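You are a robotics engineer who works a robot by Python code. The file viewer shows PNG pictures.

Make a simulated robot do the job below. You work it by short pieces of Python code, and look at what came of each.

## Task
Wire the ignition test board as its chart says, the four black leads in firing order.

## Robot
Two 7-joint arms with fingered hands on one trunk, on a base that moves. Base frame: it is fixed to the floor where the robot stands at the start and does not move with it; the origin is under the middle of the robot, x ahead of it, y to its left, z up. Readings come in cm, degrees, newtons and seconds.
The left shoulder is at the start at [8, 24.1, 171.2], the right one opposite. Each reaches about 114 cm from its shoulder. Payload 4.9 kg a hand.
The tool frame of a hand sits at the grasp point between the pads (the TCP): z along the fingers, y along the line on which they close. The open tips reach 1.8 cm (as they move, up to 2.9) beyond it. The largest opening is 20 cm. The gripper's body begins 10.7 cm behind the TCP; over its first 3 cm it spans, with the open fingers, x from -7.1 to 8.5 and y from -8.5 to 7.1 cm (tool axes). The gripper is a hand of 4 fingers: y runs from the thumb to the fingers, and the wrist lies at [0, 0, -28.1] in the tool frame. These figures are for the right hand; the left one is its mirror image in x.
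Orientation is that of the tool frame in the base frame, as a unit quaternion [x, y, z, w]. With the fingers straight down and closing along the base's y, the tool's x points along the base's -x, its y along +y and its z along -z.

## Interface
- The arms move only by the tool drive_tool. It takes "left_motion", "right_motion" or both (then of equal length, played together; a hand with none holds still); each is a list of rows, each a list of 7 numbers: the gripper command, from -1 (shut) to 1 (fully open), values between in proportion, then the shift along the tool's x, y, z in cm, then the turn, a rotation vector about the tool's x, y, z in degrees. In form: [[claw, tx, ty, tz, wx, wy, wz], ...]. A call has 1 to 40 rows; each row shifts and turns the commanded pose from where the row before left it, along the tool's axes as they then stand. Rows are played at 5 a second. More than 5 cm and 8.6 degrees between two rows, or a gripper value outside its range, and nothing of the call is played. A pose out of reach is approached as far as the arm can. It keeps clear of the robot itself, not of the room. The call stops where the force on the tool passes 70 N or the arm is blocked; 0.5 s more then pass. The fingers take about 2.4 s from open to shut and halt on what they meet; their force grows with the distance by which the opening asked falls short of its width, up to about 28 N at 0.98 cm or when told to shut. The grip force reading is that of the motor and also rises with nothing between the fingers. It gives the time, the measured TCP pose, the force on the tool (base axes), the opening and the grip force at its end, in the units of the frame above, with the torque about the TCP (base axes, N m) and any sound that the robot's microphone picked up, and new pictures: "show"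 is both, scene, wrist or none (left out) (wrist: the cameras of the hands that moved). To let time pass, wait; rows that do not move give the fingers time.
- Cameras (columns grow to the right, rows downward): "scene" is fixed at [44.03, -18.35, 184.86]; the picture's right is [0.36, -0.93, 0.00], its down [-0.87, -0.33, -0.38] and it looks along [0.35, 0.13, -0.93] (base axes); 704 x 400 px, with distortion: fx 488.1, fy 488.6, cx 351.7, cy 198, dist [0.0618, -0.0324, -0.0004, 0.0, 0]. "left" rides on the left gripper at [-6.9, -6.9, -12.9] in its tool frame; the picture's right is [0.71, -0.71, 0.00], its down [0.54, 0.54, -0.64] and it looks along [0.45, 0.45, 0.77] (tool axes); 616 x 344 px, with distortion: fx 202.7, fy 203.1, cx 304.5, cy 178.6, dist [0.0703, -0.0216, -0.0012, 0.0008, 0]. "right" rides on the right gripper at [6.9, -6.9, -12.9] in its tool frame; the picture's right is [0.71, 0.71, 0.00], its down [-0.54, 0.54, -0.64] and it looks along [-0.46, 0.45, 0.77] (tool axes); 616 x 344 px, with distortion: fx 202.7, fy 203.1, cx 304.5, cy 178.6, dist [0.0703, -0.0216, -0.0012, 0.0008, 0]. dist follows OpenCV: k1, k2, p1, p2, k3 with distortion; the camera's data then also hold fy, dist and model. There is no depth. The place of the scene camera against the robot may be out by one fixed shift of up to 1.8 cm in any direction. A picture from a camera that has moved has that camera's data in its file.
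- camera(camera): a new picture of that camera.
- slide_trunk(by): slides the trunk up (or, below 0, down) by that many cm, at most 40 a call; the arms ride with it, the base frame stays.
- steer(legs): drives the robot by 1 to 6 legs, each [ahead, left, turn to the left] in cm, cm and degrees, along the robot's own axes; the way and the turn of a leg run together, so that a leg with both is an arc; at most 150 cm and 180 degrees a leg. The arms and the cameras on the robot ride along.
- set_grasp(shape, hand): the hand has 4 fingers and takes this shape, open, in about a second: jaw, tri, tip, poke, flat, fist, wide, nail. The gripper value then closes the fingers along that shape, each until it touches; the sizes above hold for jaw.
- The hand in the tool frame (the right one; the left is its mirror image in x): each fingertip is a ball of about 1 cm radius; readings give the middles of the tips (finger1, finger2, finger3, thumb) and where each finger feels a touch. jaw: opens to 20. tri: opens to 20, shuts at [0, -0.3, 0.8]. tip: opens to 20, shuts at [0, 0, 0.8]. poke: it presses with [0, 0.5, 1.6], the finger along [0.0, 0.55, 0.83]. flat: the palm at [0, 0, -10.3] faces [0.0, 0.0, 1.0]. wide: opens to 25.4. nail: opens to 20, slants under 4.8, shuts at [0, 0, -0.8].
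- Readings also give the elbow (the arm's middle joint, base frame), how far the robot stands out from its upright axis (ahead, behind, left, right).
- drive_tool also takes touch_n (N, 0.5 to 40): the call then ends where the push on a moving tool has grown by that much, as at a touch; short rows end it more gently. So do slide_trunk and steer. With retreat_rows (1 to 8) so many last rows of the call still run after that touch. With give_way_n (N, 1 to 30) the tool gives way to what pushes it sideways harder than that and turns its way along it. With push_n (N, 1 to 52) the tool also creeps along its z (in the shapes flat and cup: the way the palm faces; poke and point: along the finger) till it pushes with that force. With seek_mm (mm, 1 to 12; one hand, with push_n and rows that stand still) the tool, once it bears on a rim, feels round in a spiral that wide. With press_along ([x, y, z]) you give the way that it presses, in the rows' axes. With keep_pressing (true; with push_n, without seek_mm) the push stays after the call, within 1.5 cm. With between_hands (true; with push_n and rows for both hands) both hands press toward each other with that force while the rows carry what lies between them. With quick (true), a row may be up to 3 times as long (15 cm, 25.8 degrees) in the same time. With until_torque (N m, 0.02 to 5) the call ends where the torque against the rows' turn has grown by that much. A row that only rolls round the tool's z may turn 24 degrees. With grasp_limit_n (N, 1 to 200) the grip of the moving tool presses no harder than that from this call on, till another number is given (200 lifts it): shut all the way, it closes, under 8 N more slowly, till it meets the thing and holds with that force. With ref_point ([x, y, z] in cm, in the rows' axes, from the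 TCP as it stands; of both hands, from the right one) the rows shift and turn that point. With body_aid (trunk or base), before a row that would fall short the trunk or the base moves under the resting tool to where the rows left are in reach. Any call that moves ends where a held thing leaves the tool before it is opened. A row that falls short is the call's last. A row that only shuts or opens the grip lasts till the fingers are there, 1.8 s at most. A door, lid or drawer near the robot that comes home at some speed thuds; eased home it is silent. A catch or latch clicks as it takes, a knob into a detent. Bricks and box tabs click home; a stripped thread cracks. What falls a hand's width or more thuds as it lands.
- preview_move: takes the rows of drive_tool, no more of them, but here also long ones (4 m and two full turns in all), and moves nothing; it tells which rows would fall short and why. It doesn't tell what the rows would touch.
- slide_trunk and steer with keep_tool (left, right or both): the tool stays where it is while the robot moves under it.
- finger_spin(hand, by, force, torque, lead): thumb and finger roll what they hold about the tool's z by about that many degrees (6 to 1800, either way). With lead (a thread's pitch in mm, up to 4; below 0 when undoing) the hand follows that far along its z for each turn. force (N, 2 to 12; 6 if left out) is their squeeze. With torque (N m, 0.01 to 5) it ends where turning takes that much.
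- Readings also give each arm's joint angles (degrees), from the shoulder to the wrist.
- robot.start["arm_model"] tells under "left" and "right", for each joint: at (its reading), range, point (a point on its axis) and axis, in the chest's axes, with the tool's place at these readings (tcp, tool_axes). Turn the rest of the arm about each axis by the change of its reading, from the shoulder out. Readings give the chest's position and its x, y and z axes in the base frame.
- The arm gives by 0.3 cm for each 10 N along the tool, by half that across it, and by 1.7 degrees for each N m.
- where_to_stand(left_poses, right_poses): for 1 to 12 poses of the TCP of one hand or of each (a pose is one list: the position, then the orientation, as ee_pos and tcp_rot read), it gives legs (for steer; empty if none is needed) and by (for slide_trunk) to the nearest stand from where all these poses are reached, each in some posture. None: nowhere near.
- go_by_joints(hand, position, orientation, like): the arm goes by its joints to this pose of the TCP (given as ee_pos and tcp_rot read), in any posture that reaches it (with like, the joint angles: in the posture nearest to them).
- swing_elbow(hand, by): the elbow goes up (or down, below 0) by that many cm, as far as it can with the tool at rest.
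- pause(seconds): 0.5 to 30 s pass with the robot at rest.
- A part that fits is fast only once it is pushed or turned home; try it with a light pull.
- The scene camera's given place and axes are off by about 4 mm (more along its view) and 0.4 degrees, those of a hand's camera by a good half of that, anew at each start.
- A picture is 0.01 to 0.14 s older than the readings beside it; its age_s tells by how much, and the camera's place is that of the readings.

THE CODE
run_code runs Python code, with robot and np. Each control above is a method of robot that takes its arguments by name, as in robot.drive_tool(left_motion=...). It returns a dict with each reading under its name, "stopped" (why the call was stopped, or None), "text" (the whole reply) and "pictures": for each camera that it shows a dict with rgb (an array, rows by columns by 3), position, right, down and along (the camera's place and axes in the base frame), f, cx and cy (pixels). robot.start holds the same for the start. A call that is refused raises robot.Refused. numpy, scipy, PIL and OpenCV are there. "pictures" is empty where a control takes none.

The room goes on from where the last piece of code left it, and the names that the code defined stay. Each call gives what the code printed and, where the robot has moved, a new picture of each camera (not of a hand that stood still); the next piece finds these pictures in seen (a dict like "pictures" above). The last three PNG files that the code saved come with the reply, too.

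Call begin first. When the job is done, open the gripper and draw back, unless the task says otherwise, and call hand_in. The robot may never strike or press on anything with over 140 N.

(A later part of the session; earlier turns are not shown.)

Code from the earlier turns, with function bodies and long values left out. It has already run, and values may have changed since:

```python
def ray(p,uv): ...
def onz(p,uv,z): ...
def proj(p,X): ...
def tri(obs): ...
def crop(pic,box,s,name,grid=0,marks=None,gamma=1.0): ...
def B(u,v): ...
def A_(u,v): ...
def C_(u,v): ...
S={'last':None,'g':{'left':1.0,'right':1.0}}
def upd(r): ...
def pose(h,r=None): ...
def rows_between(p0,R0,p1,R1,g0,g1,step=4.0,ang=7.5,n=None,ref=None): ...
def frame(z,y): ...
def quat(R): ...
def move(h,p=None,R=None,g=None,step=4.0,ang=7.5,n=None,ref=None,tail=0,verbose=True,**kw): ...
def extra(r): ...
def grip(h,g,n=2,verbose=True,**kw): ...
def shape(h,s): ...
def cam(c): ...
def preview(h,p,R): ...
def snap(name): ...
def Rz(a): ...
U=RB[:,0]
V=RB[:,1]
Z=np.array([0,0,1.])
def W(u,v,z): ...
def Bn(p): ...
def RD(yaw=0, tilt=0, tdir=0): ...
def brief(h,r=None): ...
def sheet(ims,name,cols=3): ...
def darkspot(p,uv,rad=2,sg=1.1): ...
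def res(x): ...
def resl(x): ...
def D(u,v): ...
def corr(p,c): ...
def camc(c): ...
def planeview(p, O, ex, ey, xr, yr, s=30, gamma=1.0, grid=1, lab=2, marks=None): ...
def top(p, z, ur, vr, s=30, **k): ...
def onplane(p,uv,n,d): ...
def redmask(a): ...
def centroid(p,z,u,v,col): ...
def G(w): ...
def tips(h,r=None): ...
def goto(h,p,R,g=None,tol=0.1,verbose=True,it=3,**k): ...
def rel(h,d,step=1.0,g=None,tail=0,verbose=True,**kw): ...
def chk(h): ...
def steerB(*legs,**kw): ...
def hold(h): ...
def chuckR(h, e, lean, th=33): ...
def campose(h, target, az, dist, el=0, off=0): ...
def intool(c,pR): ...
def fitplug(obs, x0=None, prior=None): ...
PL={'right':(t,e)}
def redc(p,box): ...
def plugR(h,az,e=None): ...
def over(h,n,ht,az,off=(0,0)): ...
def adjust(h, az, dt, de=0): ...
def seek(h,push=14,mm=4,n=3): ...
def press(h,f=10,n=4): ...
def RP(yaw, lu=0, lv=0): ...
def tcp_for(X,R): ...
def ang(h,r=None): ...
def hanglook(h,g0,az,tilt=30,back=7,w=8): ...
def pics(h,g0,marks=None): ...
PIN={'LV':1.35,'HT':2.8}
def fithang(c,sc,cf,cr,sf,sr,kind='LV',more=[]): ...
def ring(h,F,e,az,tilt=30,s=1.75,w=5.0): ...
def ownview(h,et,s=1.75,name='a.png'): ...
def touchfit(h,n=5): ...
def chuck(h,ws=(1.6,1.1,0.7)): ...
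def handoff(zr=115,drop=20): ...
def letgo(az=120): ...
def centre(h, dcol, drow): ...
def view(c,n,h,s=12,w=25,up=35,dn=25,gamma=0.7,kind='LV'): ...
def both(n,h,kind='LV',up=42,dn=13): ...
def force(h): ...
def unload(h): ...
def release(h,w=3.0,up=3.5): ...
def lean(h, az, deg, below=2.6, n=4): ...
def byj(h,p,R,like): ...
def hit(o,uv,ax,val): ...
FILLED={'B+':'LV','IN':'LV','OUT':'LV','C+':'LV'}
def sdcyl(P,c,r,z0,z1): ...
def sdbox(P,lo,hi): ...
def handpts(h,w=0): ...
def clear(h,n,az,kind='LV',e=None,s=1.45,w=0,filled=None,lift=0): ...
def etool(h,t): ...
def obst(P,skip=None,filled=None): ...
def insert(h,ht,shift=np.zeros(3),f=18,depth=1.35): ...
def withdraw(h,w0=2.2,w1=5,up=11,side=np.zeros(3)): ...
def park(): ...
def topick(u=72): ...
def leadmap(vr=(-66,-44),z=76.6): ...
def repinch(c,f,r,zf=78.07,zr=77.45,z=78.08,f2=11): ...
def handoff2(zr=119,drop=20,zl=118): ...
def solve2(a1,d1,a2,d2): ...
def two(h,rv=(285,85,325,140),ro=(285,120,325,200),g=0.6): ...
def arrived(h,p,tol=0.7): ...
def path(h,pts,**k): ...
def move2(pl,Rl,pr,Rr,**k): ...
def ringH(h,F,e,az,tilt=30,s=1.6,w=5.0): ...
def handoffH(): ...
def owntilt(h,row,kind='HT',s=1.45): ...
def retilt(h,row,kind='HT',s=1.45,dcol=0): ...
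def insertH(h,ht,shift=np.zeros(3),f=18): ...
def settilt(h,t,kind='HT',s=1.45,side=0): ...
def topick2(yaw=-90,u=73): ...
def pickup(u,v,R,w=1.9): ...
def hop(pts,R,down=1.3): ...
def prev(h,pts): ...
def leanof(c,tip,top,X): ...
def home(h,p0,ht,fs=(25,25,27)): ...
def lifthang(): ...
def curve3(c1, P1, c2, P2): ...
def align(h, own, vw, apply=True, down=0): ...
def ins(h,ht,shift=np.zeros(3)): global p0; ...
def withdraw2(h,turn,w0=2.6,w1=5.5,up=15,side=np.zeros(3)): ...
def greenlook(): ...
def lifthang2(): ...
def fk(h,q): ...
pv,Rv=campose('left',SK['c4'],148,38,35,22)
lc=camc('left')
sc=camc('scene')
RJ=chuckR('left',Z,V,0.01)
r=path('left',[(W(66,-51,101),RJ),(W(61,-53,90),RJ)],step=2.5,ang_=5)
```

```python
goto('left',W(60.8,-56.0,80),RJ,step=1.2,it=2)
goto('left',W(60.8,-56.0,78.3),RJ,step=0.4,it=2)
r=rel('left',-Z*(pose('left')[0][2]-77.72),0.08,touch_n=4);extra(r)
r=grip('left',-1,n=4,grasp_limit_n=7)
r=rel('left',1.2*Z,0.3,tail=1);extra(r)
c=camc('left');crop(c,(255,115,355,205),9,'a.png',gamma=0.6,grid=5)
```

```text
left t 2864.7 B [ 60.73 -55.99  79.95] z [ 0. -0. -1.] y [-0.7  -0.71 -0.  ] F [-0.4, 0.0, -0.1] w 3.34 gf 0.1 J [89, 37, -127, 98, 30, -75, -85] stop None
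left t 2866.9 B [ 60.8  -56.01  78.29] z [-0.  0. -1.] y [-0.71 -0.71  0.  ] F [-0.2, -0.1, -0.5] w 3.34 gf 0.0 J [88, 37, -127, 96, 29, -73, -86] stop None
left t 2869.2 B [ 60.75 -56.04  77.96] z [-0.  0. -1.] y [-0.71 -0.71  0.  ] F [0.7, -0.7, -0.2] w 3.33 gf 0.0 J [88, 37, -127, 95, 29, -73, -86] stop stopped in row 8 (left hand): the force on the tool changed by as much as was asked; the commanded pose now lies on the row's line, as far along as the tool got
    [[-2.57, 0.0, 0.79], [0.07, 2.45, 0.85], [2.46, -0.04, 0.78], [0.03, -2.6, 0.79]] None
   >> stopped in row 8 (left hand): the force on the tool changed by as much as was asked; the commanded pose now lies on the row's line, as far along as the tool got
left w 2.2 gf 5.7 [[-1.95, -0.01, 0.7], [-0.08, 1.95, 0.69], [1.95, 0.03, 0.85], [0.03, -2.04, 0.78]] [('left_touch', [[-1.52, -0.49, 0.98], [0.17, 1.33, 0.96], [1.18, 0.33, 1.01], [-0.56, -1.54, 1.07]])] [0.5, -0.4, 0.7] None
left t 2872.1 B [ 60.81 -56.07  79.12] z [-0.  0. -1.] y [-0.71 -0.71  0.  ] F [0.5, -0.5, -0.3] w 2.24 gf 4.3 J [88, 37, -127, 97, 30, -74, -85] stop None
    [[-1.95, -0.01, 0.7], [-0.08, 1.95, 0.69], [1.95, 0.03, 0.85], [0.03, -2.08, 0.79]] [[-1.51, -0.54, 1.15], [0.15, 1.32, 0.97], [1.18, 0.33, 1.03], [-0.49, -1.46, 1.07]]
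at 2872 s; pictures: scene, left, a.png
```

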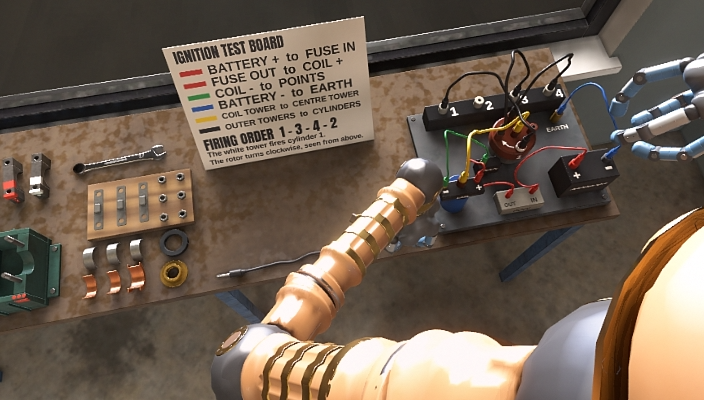

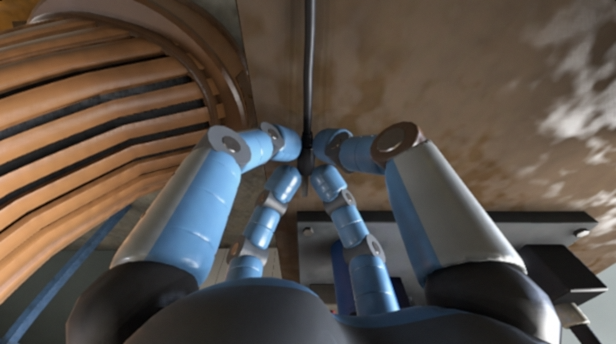

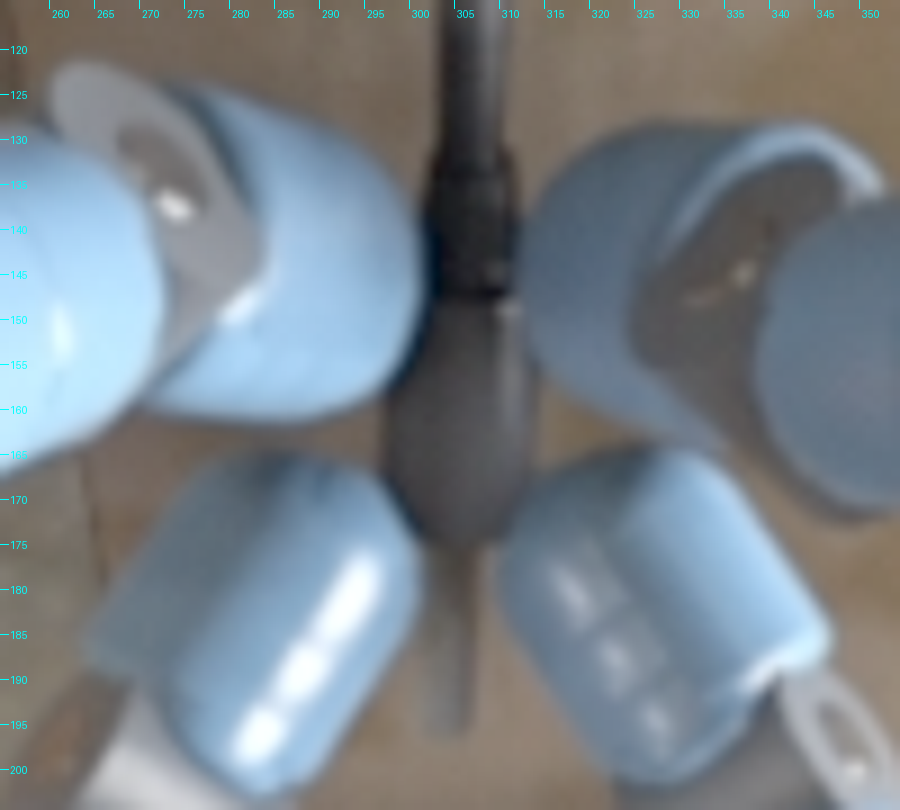

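```python
r=path('left',[(W(62,-55.8,80.6),RJ),(W(81.0,-55.5,80.6),RJ),(W(81.0,-62.8,80.6),RJ)],step=1.0,touch_n=5);chk('left')
assert S['last']['left_touch'] is not None
r=rel('left',W(0,-0.1,79.6-pose('left')[0][2]),0.15,touch_n=4);extra(r)
grip('left',G(3.6),n=3,verbose=False)
r=rel('left',W(0,0.5,3.5),0.5,tail=1,verbose=False)
r=path('left',[(W(79,-52,86),RJ),(W(74,-44,97),RJ)],step=1.5,touch_n=6)
topick2(-90,78)
c=leadmap(vr=(-70,-48),z=77.8)
```

```text
left t 2883.9 B [ 80.87 -62.84  80.58] z [ 0. -0. -1.] y [-0.71 -0.71 -0.  ] F [-0.7, 0.1, -0.7] w 2.32 gf 5.2 J [47, 39, -91, 68, 42, -72, -92] stop None
    left [[-1.95, -0.01, 0.7], [0.06, 1.99, 0.69], [1.95, 0.03, 0.85], [0.02, -2.02, 0.69]] [[-1.52, -0.59, 1.06], [0.22, 1.3, 1.03], [1.16, 0.26, 1.02], [-0.49, -1.5, 0.95]]
left t 2885.6 B [ 80.98 -63.01  79.86] z [ 0. -0. -1.] y [-0.71 -0.71 -0.  ] F [-0.1, -0.3, 0.7] w 2.32 gf 5.3 J [46, 39, -91, 66, 42, -70, -93] stop None
    [[-1.97, -0.07, 0.8], [0.06, 1.99, 0.69], [1.95, 0.03, 0.85], [-0.05, -2.08, 0.61]] [[-1.57, -0.51, 1.15], [0.18, 1.31, 0.96], [1.32, 0.34, 1.22], [-0.42, -1.62, 1.02]]
left t 2900.4 B [ 74.   -43.92  96.82] z [-0.01  0.   -1.  ] y [-0.71 -0.71  0.  ] F [0.0, 0.0, 0.9] w 3.66 gf 0.1 J [83, 48, -102, 102, 46, -89, -99] stop None
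left t 2905.0 B [ 68.02 -37.88 104.04] z [ 0.07 -0.05 -1.  ] y [1.   0.   0.07] F [-0.1, -0.2, -0.1] w 3.66 gf 0.2 J [100, 55, -107, 118, 52, -87, 34] stop None
left t 2911.9 B [ 78.02 -44.26  97.99] z [ 0.   -0.05 -1.  ] y [ 1. -0.  0.] F [-0.6, 0.3, 0.8] w 1.71 gf 0.0 J [78, 51, -98, 97, 53, -85, 34] stop None
at 2912 s; pictures: scene, left, a.png
```

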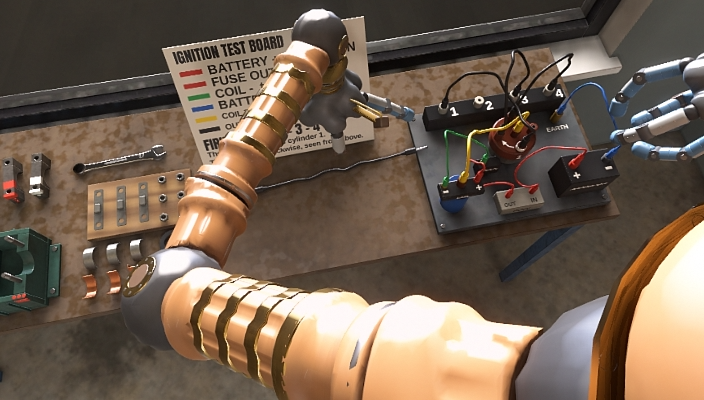

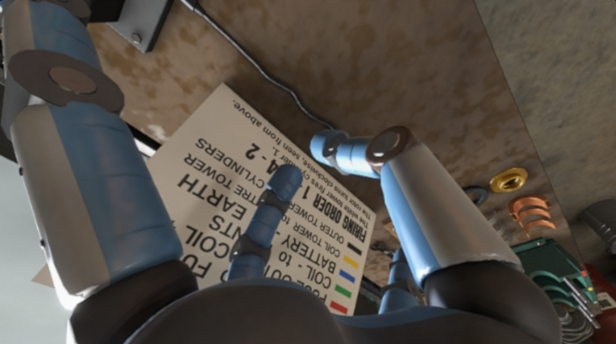

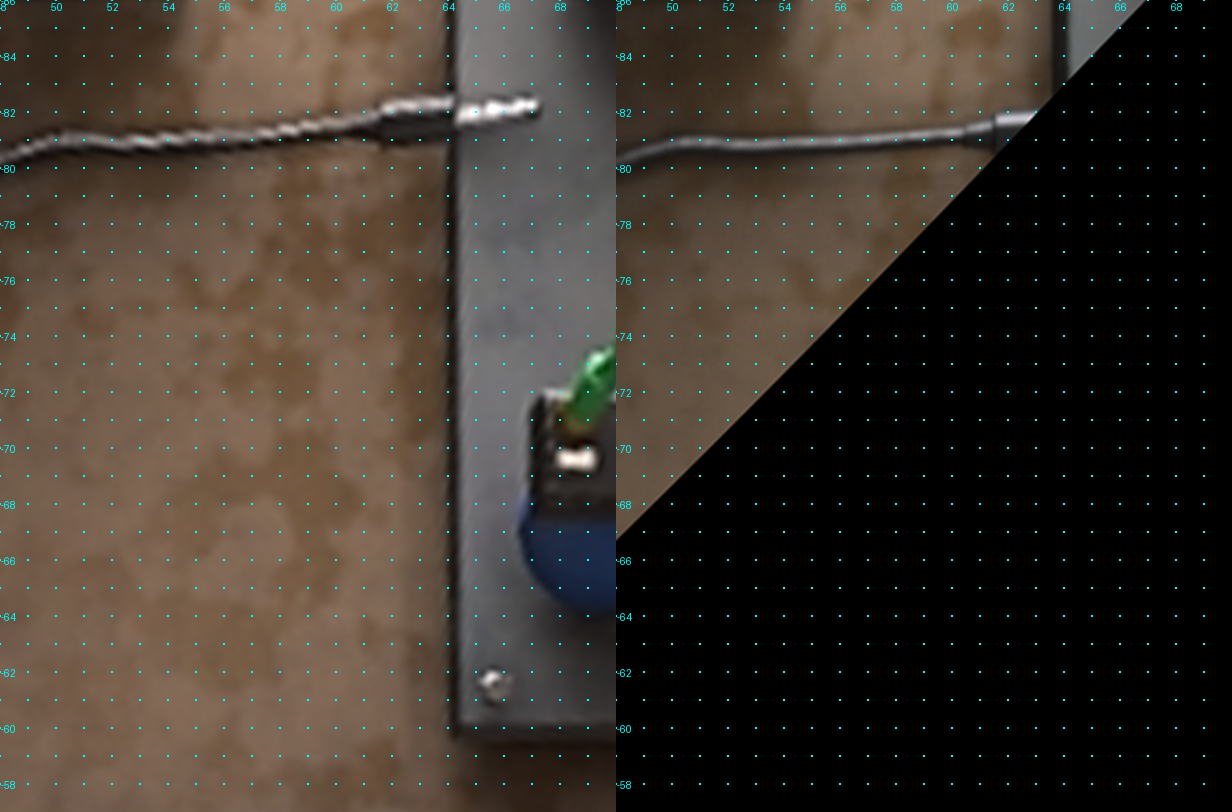

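```python
R=RP(-88,0,3)
grip('left',G(2.6),verbose=False)
path('left',[(tcp_for(W(78.5,-46,90),R),R),(tcp_for(W(80,-48,81),R),R),(tcp_for(W(81.4,-62.7,79.9),R),R)],step=1.5)
goto('left',tcp_for(W(81.4,-62.7,79.0),R),R,step=0.6,it=2)
c=camc('left');crop(c,(255,115,345,195),10,'a.png',gamma=0.6,grid=5)
```

```text
left t 2918.1 B [ 81.55 -62.73  80.67] z [-0.   -0.05 -1.  ] y [ 1.    0.04 -0.  ] F [1.0, -0.6, 0.4] w 2.7 gf 0.1 J [47, 41, -92, 67, 46, -69, 42] stop None
left t 2919.0 B [ 81.42 -62.62  79.87] z [-0.   -0.05 -1.  ] y [ 1.    0.04 -0.  ] F [-0.5, 0.9, 0.1] w 2.7 gf 0.0 J [47, 40, -92, 66, 46, -68, 41] stop None
at 2919 s; pictures: scene, left, a.png
```

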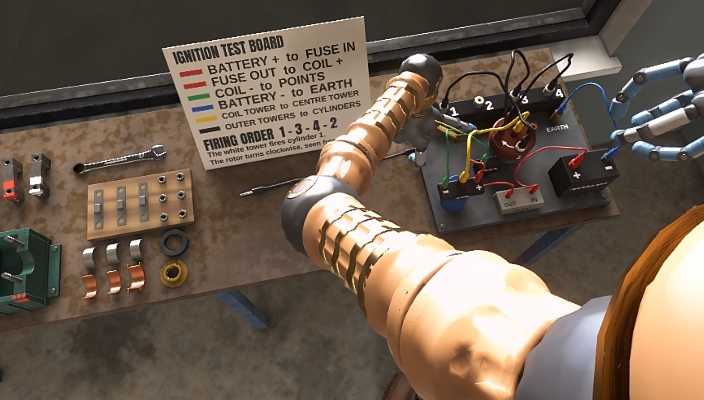

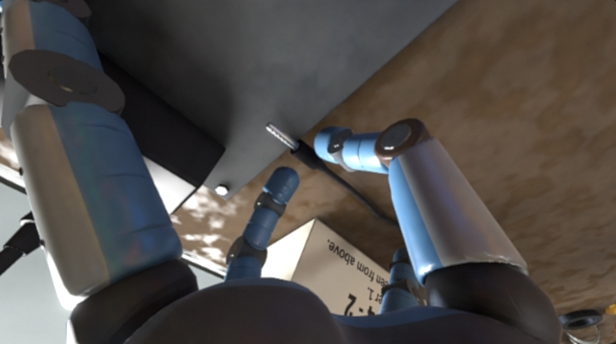

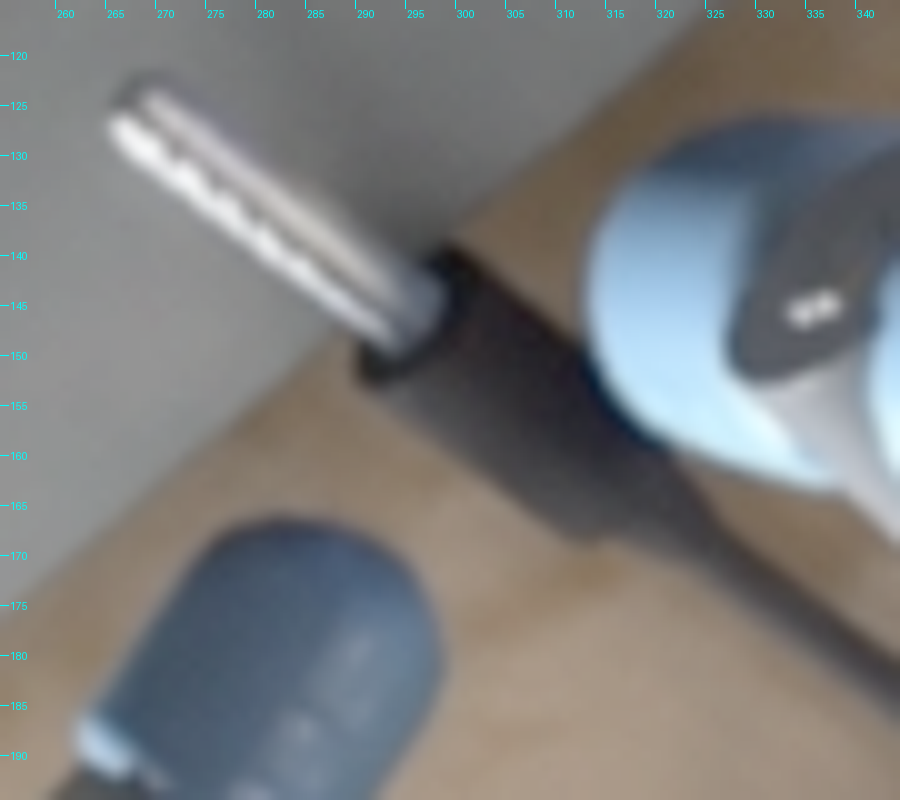

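```python
repinch(c,(295.2,146.2),(317,162.5),zf=77.98,zr=77.6,z=77.92,f2=10)
```

```text
[ 81.49 -63.79  77.98] [ 81.33 -61.16  77.6 ] 2.662186409982416 -86.64174580223981
left t 2921.5 B [ 81.46 -62.52  78.66] z [ 0.   -0.05 -1.  ] y [ 1.    0.06 -0.  ] F [-0.2, -0.4, -0.4] w 2.7 gf 0.1 J [46, 39, -91, 64, 45, -67, 42] stop None
   t 2923.6 w 1.09 gf 6.0 tips [ 0.02  1.55  0.83  0.01 -1.49  0.85] contact [ 0.05  0.67  0.89  0.01 -0.81  0.69] angle -3.7 None
   t 2924.3 w 1.08 gf 9.9 tips [-0.04  1.4   0.76  0.01 -1.49  0.85] contact [ 0.    0.64  0.81  0.   -0.78  0.7 ] angle -3.9 None
at 2924 s; pictures: scene, left, a.png
```

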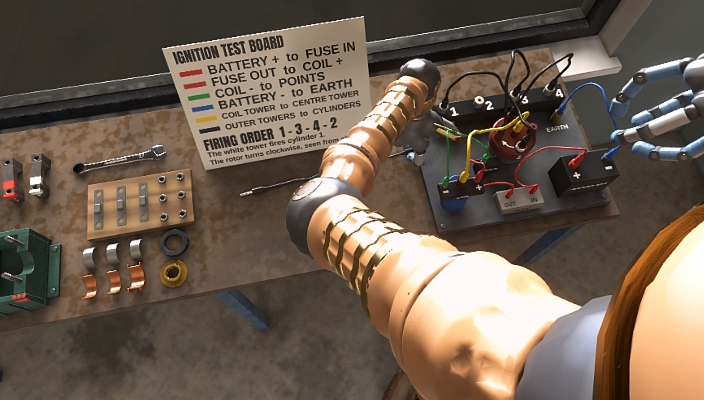

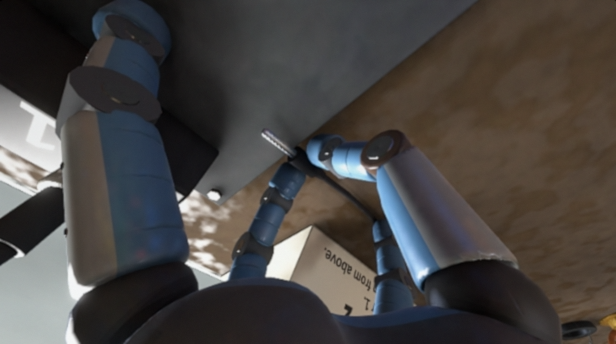

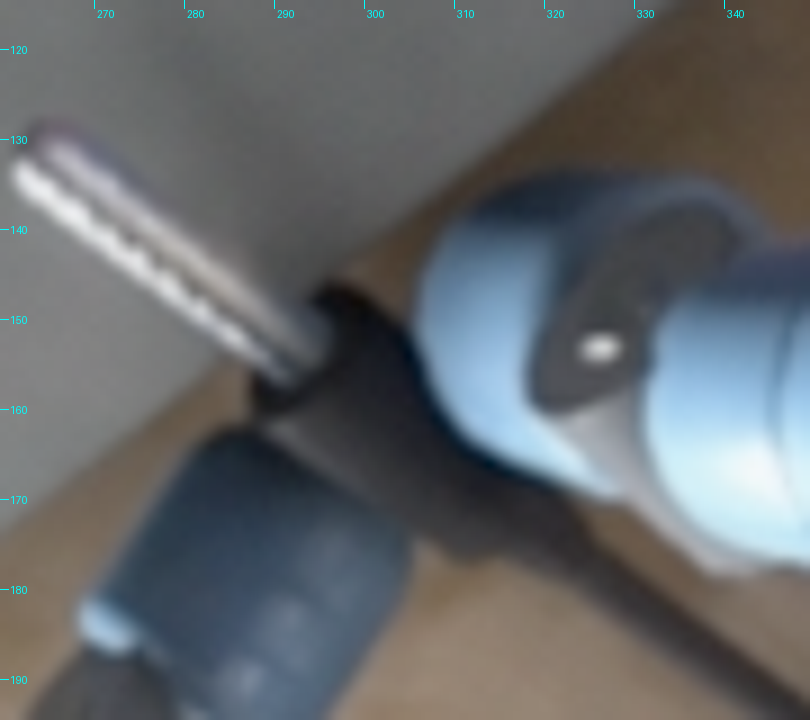

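```python
r=path('left',[(W(81.5,-62.0,79.4),RP(-87,-2,3)),(W(82,-57.5,79.4),RP(-88,-12,4)),(W(81.7,-55.5,79.8),RP(-88,-11,5))],step=0.6,ang_=2,touch_n=5);ang('left');print(force('left'))
greenlook()
```

```text
left t 2927.8 B [ 81.6  -55.42  79.82] z [ 0.19 -0.08 -0.98] y [0.98 0.04 0.19] F [-0.3, -0.1, -0.1] w 1.05 gf 10.5 J [66, 39, -102, 76, 37, -59, 40] stop None
   t 2927.8 w 1.05 gf 10.5 tips [-0.04  1.4   0.76  0.01 -1.49  0.85] contact [ 0.01  0.64  0.81  0.01 -0.82  0.67] angle -5.2 None
[ 0.7 -0.8 -0.5]
[ 72.56 -61.52  91.76]
at 2928 s; pictures: scene, left, a.png
```

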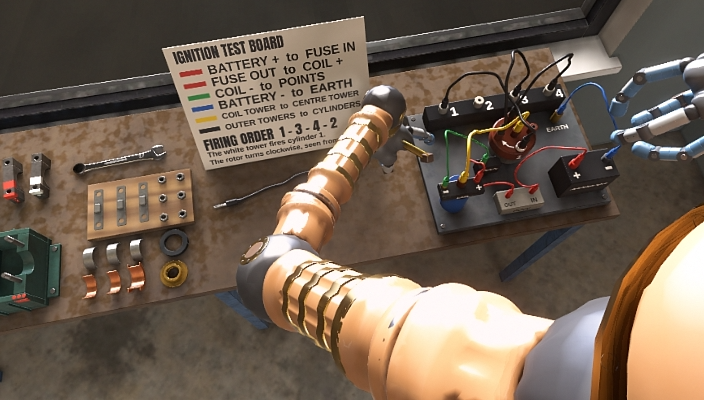

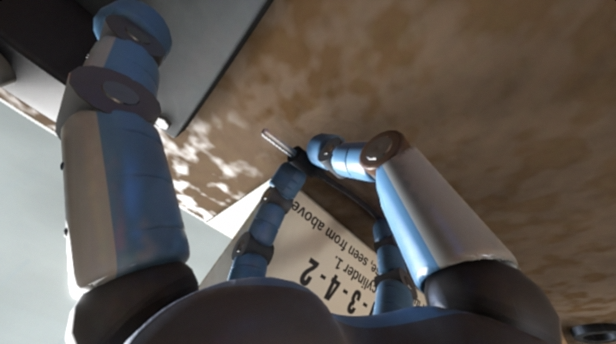

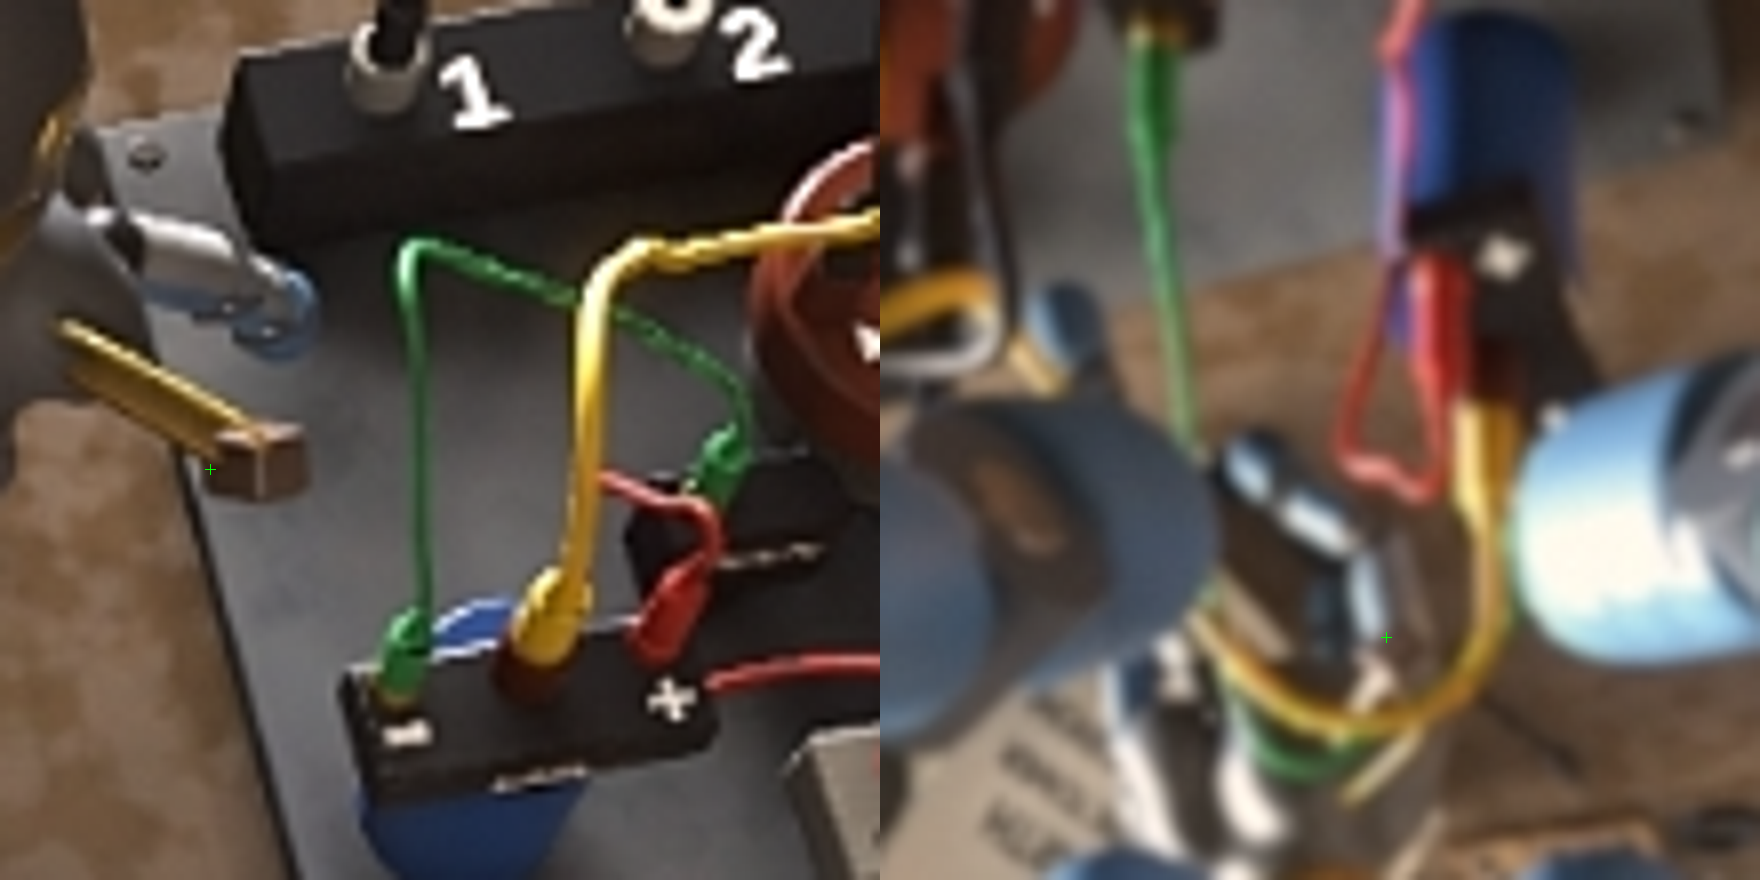

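```python
r=path('left',[(W(79.5,-51,93),RP(-88,-8,14))],step=1.0,touch_n=5);ang('left')
lifthang2()
byj('right',W(62,-88,114),chuckR('right',Z,Rz(-105)@U,30),[55,30,-80,120,52,-95,-78])
g0=W(73.2,-44.7,93.5)
r=move('right',W(66,-62,112),chuckR('right',Z,-V,30),g=G(8),step=3);extra(r)
r=move('right',W(72,-54,104),chuckR('right',Z,-V,30),g=G(8),step=3);extra(r)
sc=camc('scene');crop(sc,(250,50,520,250),4,'a.png',grid=10,marks=proj(sc,[g0]))
```

```text
left t 2934.4 B [ 79.56 -50.81  92.97] z [ 0.13 -0.25 -0.96] y [0.99 0.05 0.13] F [-0.1, 0.5, -0.6] w 1.05 gf 9.8 J [80, 45, -102, 94, 52, -70, 33] stop None
   t 2934.4 w 1.05 gf 9.8 tips [-0.04  1.4   0.76  0.01 -1.49  0.85] contact [ 0.01  0.69  0.8   0.06 -0.78  0.74] angle -2.8 None
left t 2944.5 B [ 76.86 -42.17 113.01] z [ 0.24 -0.64 -0.73] y [0.97 0.09 0.24] F [0.5, -0.7, -0.9] w 1.01 gf 9.5 J [101, 50, -91, 105, 86, -74, 12] stop None
   t 2944.5 w 1.01 gf 9.5 tips [-0.04  1.4   0.76  0.01 -1.49  0.85] contact [ 0.03  0.72  0.88  0.11 -0.82  0.77] angle 1.7 None
left t 2954.0 B [ 71.46 -48.87 132.04] z [ 0.23 -0.7  -0.68] y [0.97 0.1  0.23] F [-0.3, 0.0, 0.6] w 1.01 gf 9.2 J [100, 57, -81, 125, 97, -77, 33] stop None
   t 2954.0 w 1.01 gf 9.2 tips [-0.04  1.4   0.76  0.01 -1.49  0.85] contact [ 0.    0.7   0.7  -0.04 -0.8   0.77] angle -5.8 None
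right t 2958.9 B [ 62.06 -87.93 113.98] z [ 0.13  0.49 -0.86] y [-0.52  0.77  0.36] F [0.3, -0.7, -0.1] w 4.92 gf 0.0 J [59, 28, -83, 122, 55, -98, -82] stop None
right t 2961.3 B [ 65.79 -62.13 111.98] z [-0.01  0.5  -0.87] y [-0.71  0.61  0.36] F [0.6, 0.0, -0.4] w 7.97 gf 0.2 J [14, 39, -72, 102, 55, -85, -75] stop None
right t 2963.0 B [ 72.18 -53.87 103.9 ] z [ 0.01  0.5  -0.87] y [-0.71  0.61  0.35] F [0.2, -0.4, 0.8] w 7.97 gf 0.1 J [-1, 43, -68, 78, 57, -71, -81] stop None
at 2963 s; pictures: scene, right, left, a.png
```

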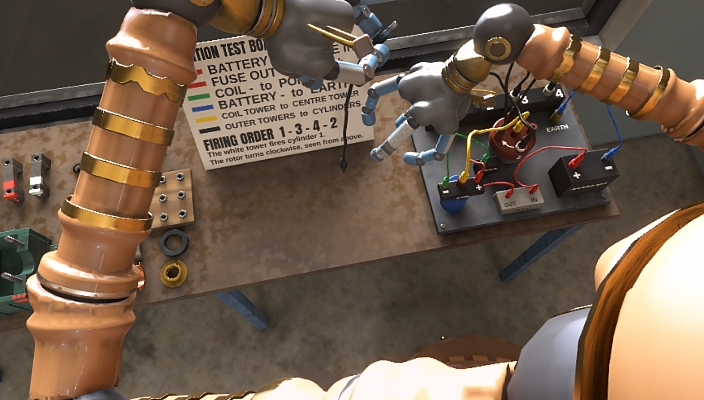

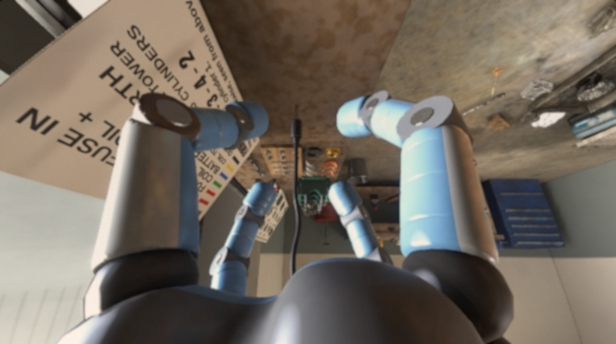

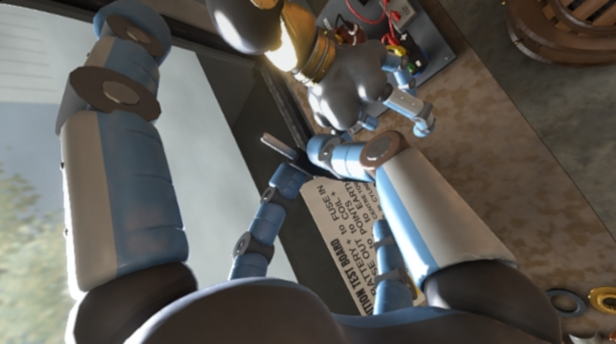

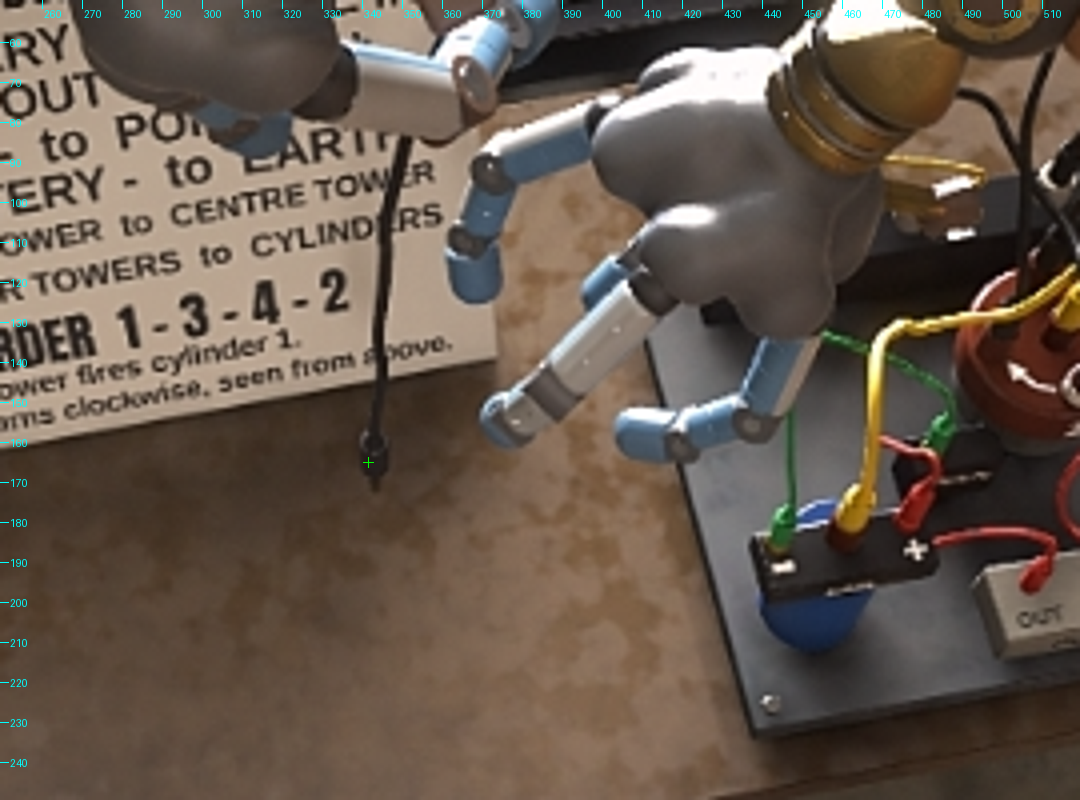

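```python
g0=W(73.4,-45.0,93.5)
hanglook('right',g0,-90,back=6.5)
r=upd(robot.pause(seconds=6));ang('left')
rc,sc=pics('right',g0)
```

```text
right t 2964.6 B [ 73.38 -51.88  95.23] z [-0.    0.5  -0.86] y [-0.71  0.61  0.36] F [0.2, 0.9, 0.1] w 7.97 gf 0.1 J [-9, 42, -66, 62, 59, -61, -90] stop None
   t 2970.6 w 0.95 gf 9.9 tips [-0.04  1.4   0.76  0.01 -1.49  0.85] contact [ 0.01  0.73  0.7   0.06 -0.77  0.81] angle -4.1 None
at 2971 s; pictures: scene, right, a.png
```

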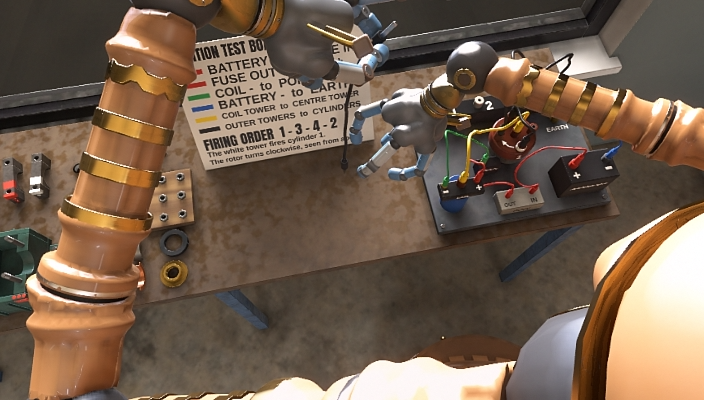

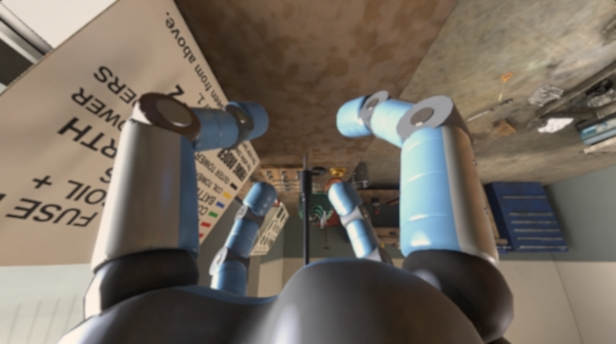

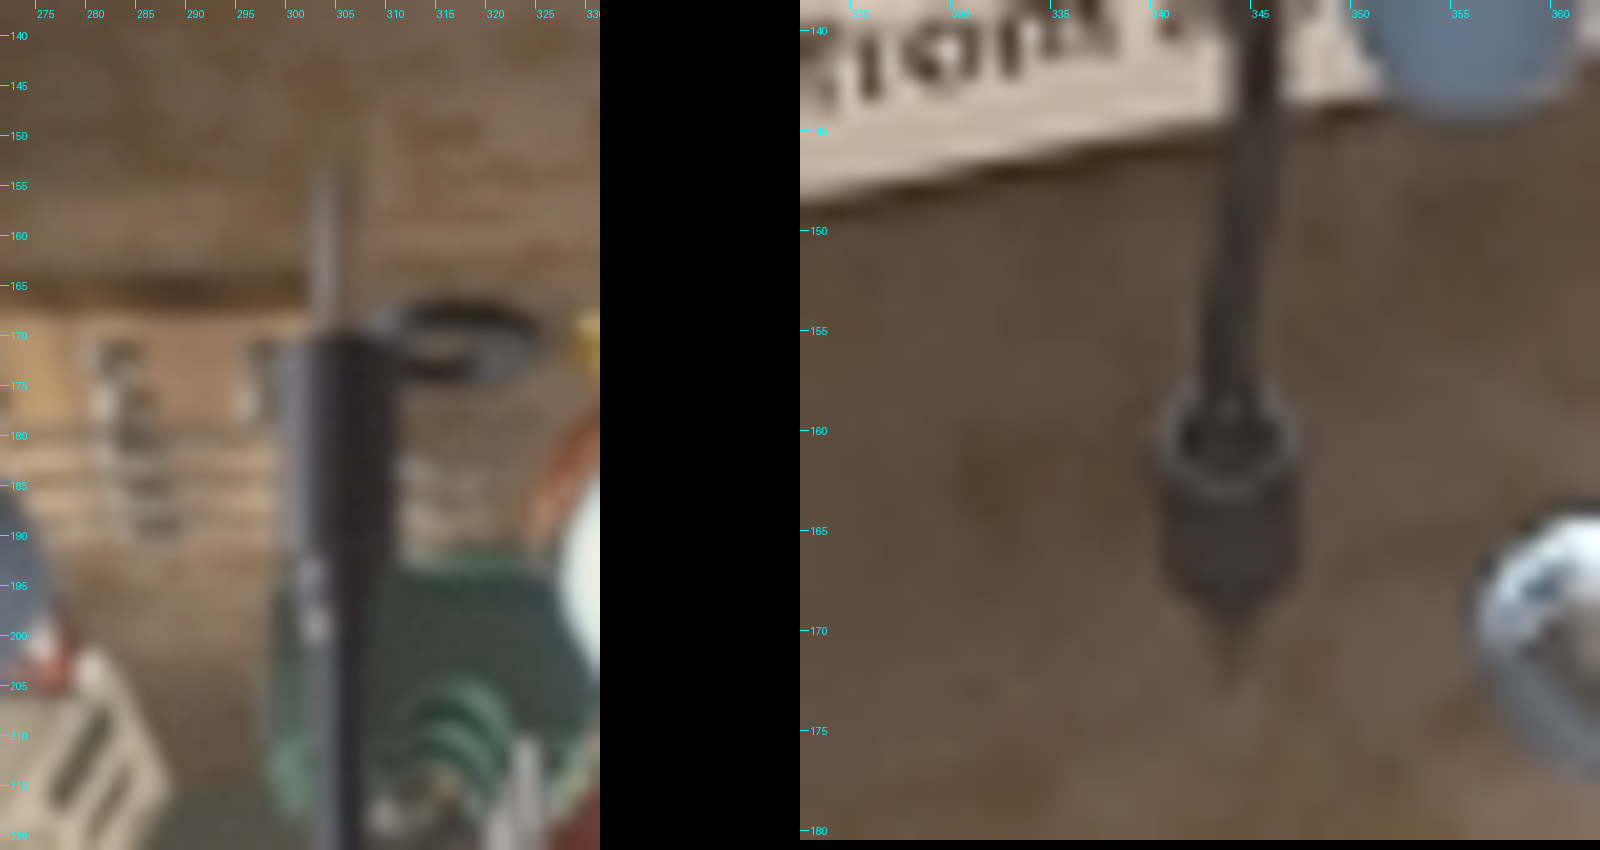

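```python
F,e=fithang(rc,sc,(305.5,170),(305.5,192),(344.0,166.2),(343.9,160.2),kind='HT')
ringH('right',F+W(-0.2,0,0),e,-90,s=1.6)
r=upd(robot.pause(seconds=2))
im=ownview('right',pose('right')[1].T@Z,1.55)
```

```text
front [ 73.07 -45.2   92.7 ] e [ 0.   -0.02  1.  ] [-1.27  0.12 -1.15  1.09  0.49  2.42  0.94  2.15]
rel [-0.34  0.34 -0.88] 28.7
right t 2974.4 B [ 72.86 -45.67  94.97] z [ 0.    0.5  -0.87] y [-0.71  0.62  0.35] F [0.1, -0.8, -0.1] w 4.98 gf 0.1 J [-18, 46, -65, 54, 61, -57, -87] stop None
want front/rear rows [144.17 172.91] px/cm 10.7
want front/rear rows [144.49 173.57] px/cm 10.8
at 2979 s; pictures: scene, right, a.png
```

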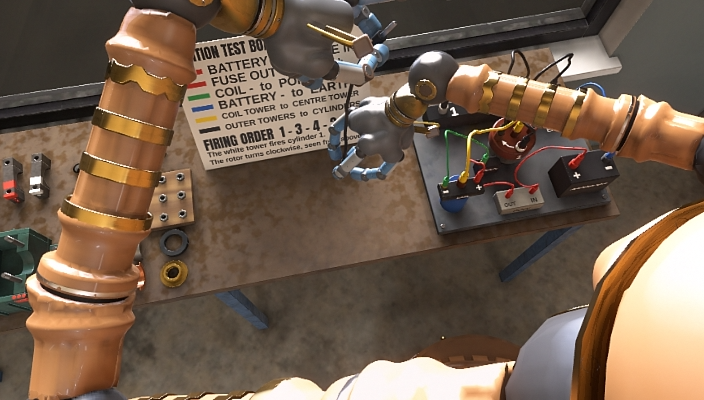

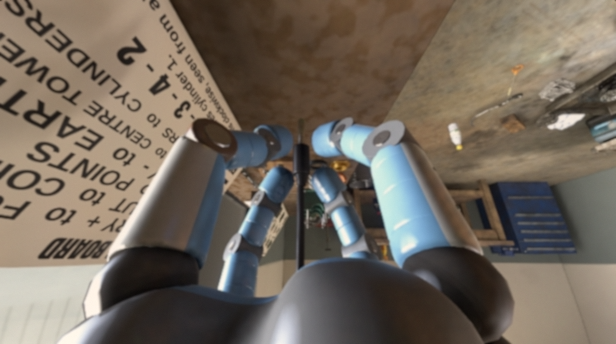

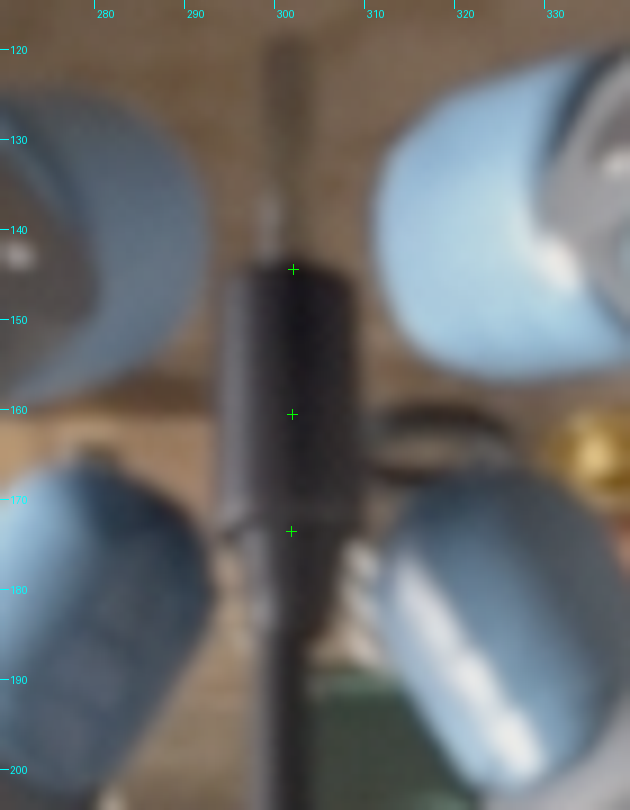

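```python
centre('right',0,1.0)
c_,e_=chuck('right',ws=(2.0,1.5,0.9))
im=ownview('right',e_,1.45,name='b.png')
PL['right']=(c_-(PIN['HT']+1.45)*e_,e_)
assert all(t is not None for t in S['last']['right_touch'])
handoff2(zr=125,drop=24,zl=124)
```

```text
right touching [ True  True  True  True] gf 28.3 tips [ 1.41 -0.03  0.49  0.07  1.42  0.44 -1.43 -0.08  0.46  0.03 -1.48  0.59] 
   centre [-0.02 -0.06  0.45] e [-0.21  0.19 -0.96] tilt 16.7
want front/rear rows [147.73 173.01] px/cm 9.5
   t 2990.7 w 1.02 gf 10.3 tips [-0.16  1.48  0.83  0.01 -1.49  0.85] contact [ 0.02  0.71  0.74 -0.06 -0.81  0.79] angle -5.9 None
left t 2997.0 B [ 68.33 -36.14 101.08] z [ 0.17 -0.43 -0.89] y [-0.72 -0.67  0.18] F [-1.0, -0.4, 0.4] w 1.01 gf 9.5 J [108, 9, -67, 108, 38, -110, -149] stop None
right t 2997.0 B [ 70.02 -49.07 124.87] z [-0.    0.14 -0.99] y [-0.71  0.7   0.1 ] F [-0.2, -0.4, -0.7] w 2.13 gf 28.0 J [-18, 66, -65, 78, 62, -99, -60] stop None
   t 2997.0 w 1.01 gf 9.5 tips [ 0.05  1.35  0.78  0.01 -1.49  0.85] contact [-0.06  0.68  0.84 -0.01 -0.82  0.83] angle 1.7 None
    right [[1.45, 0.12, 0.49], [0.07, 1.33, 0.34], [-1.37, -0.07, 0.42], [0.03, -1.48, 0.59]] [[0.79, 0.05, 0.61], [-0.04, 0.71, 0.3], [-0.78, 0.02, 0.3], [0.13, -0.89, 0.57]]
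at 2997 s; pictures: scene, right, left, b.png
```

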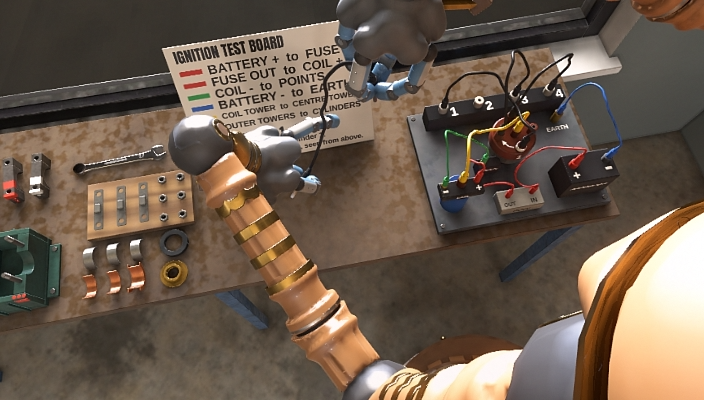

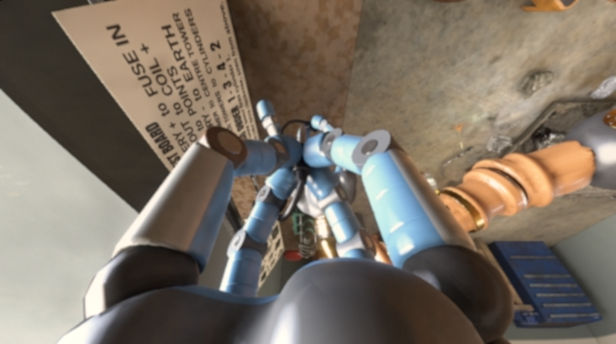

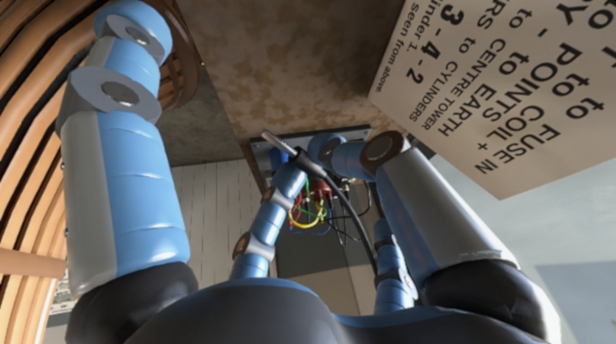

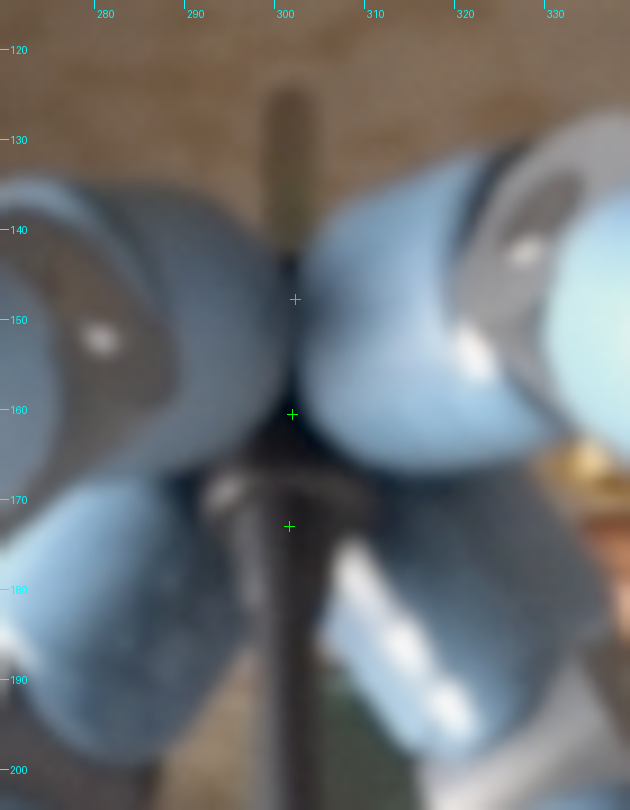

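```python
letgo()
lc=camc('left');sc=camc('scene')
sheet([crop(lc,(250,110,390,260),6,None,grid=10),crop(sc,(260,90,400,240),6,None,grid=10)],'a.png',2)
```

```text
left t 3009.5 B [ 65.22 -26.08 101.94] z [ 0.23 -0.41 -0.88] y [-0.3  -0.89  0.33] F [-0.4, 0.6, -0.3] w 7.99 gf 0.0 J [92, 9, -36, 104, 36, -114, -134] stop None
    right [[1.45, 0.12, 0.49], [0.07, 1.33, 0.34], [-1.37, -0.07, 0.42], [0.03, -1.48, 0.59]] [[0.77, -0.04, 0.56], [-0.03, 0.73, 0.25], [-0.87, 0.02, 0.27], [0.0, -0.9, 0.59]]
at 3010 s; pictures: scene, left, a.png
```

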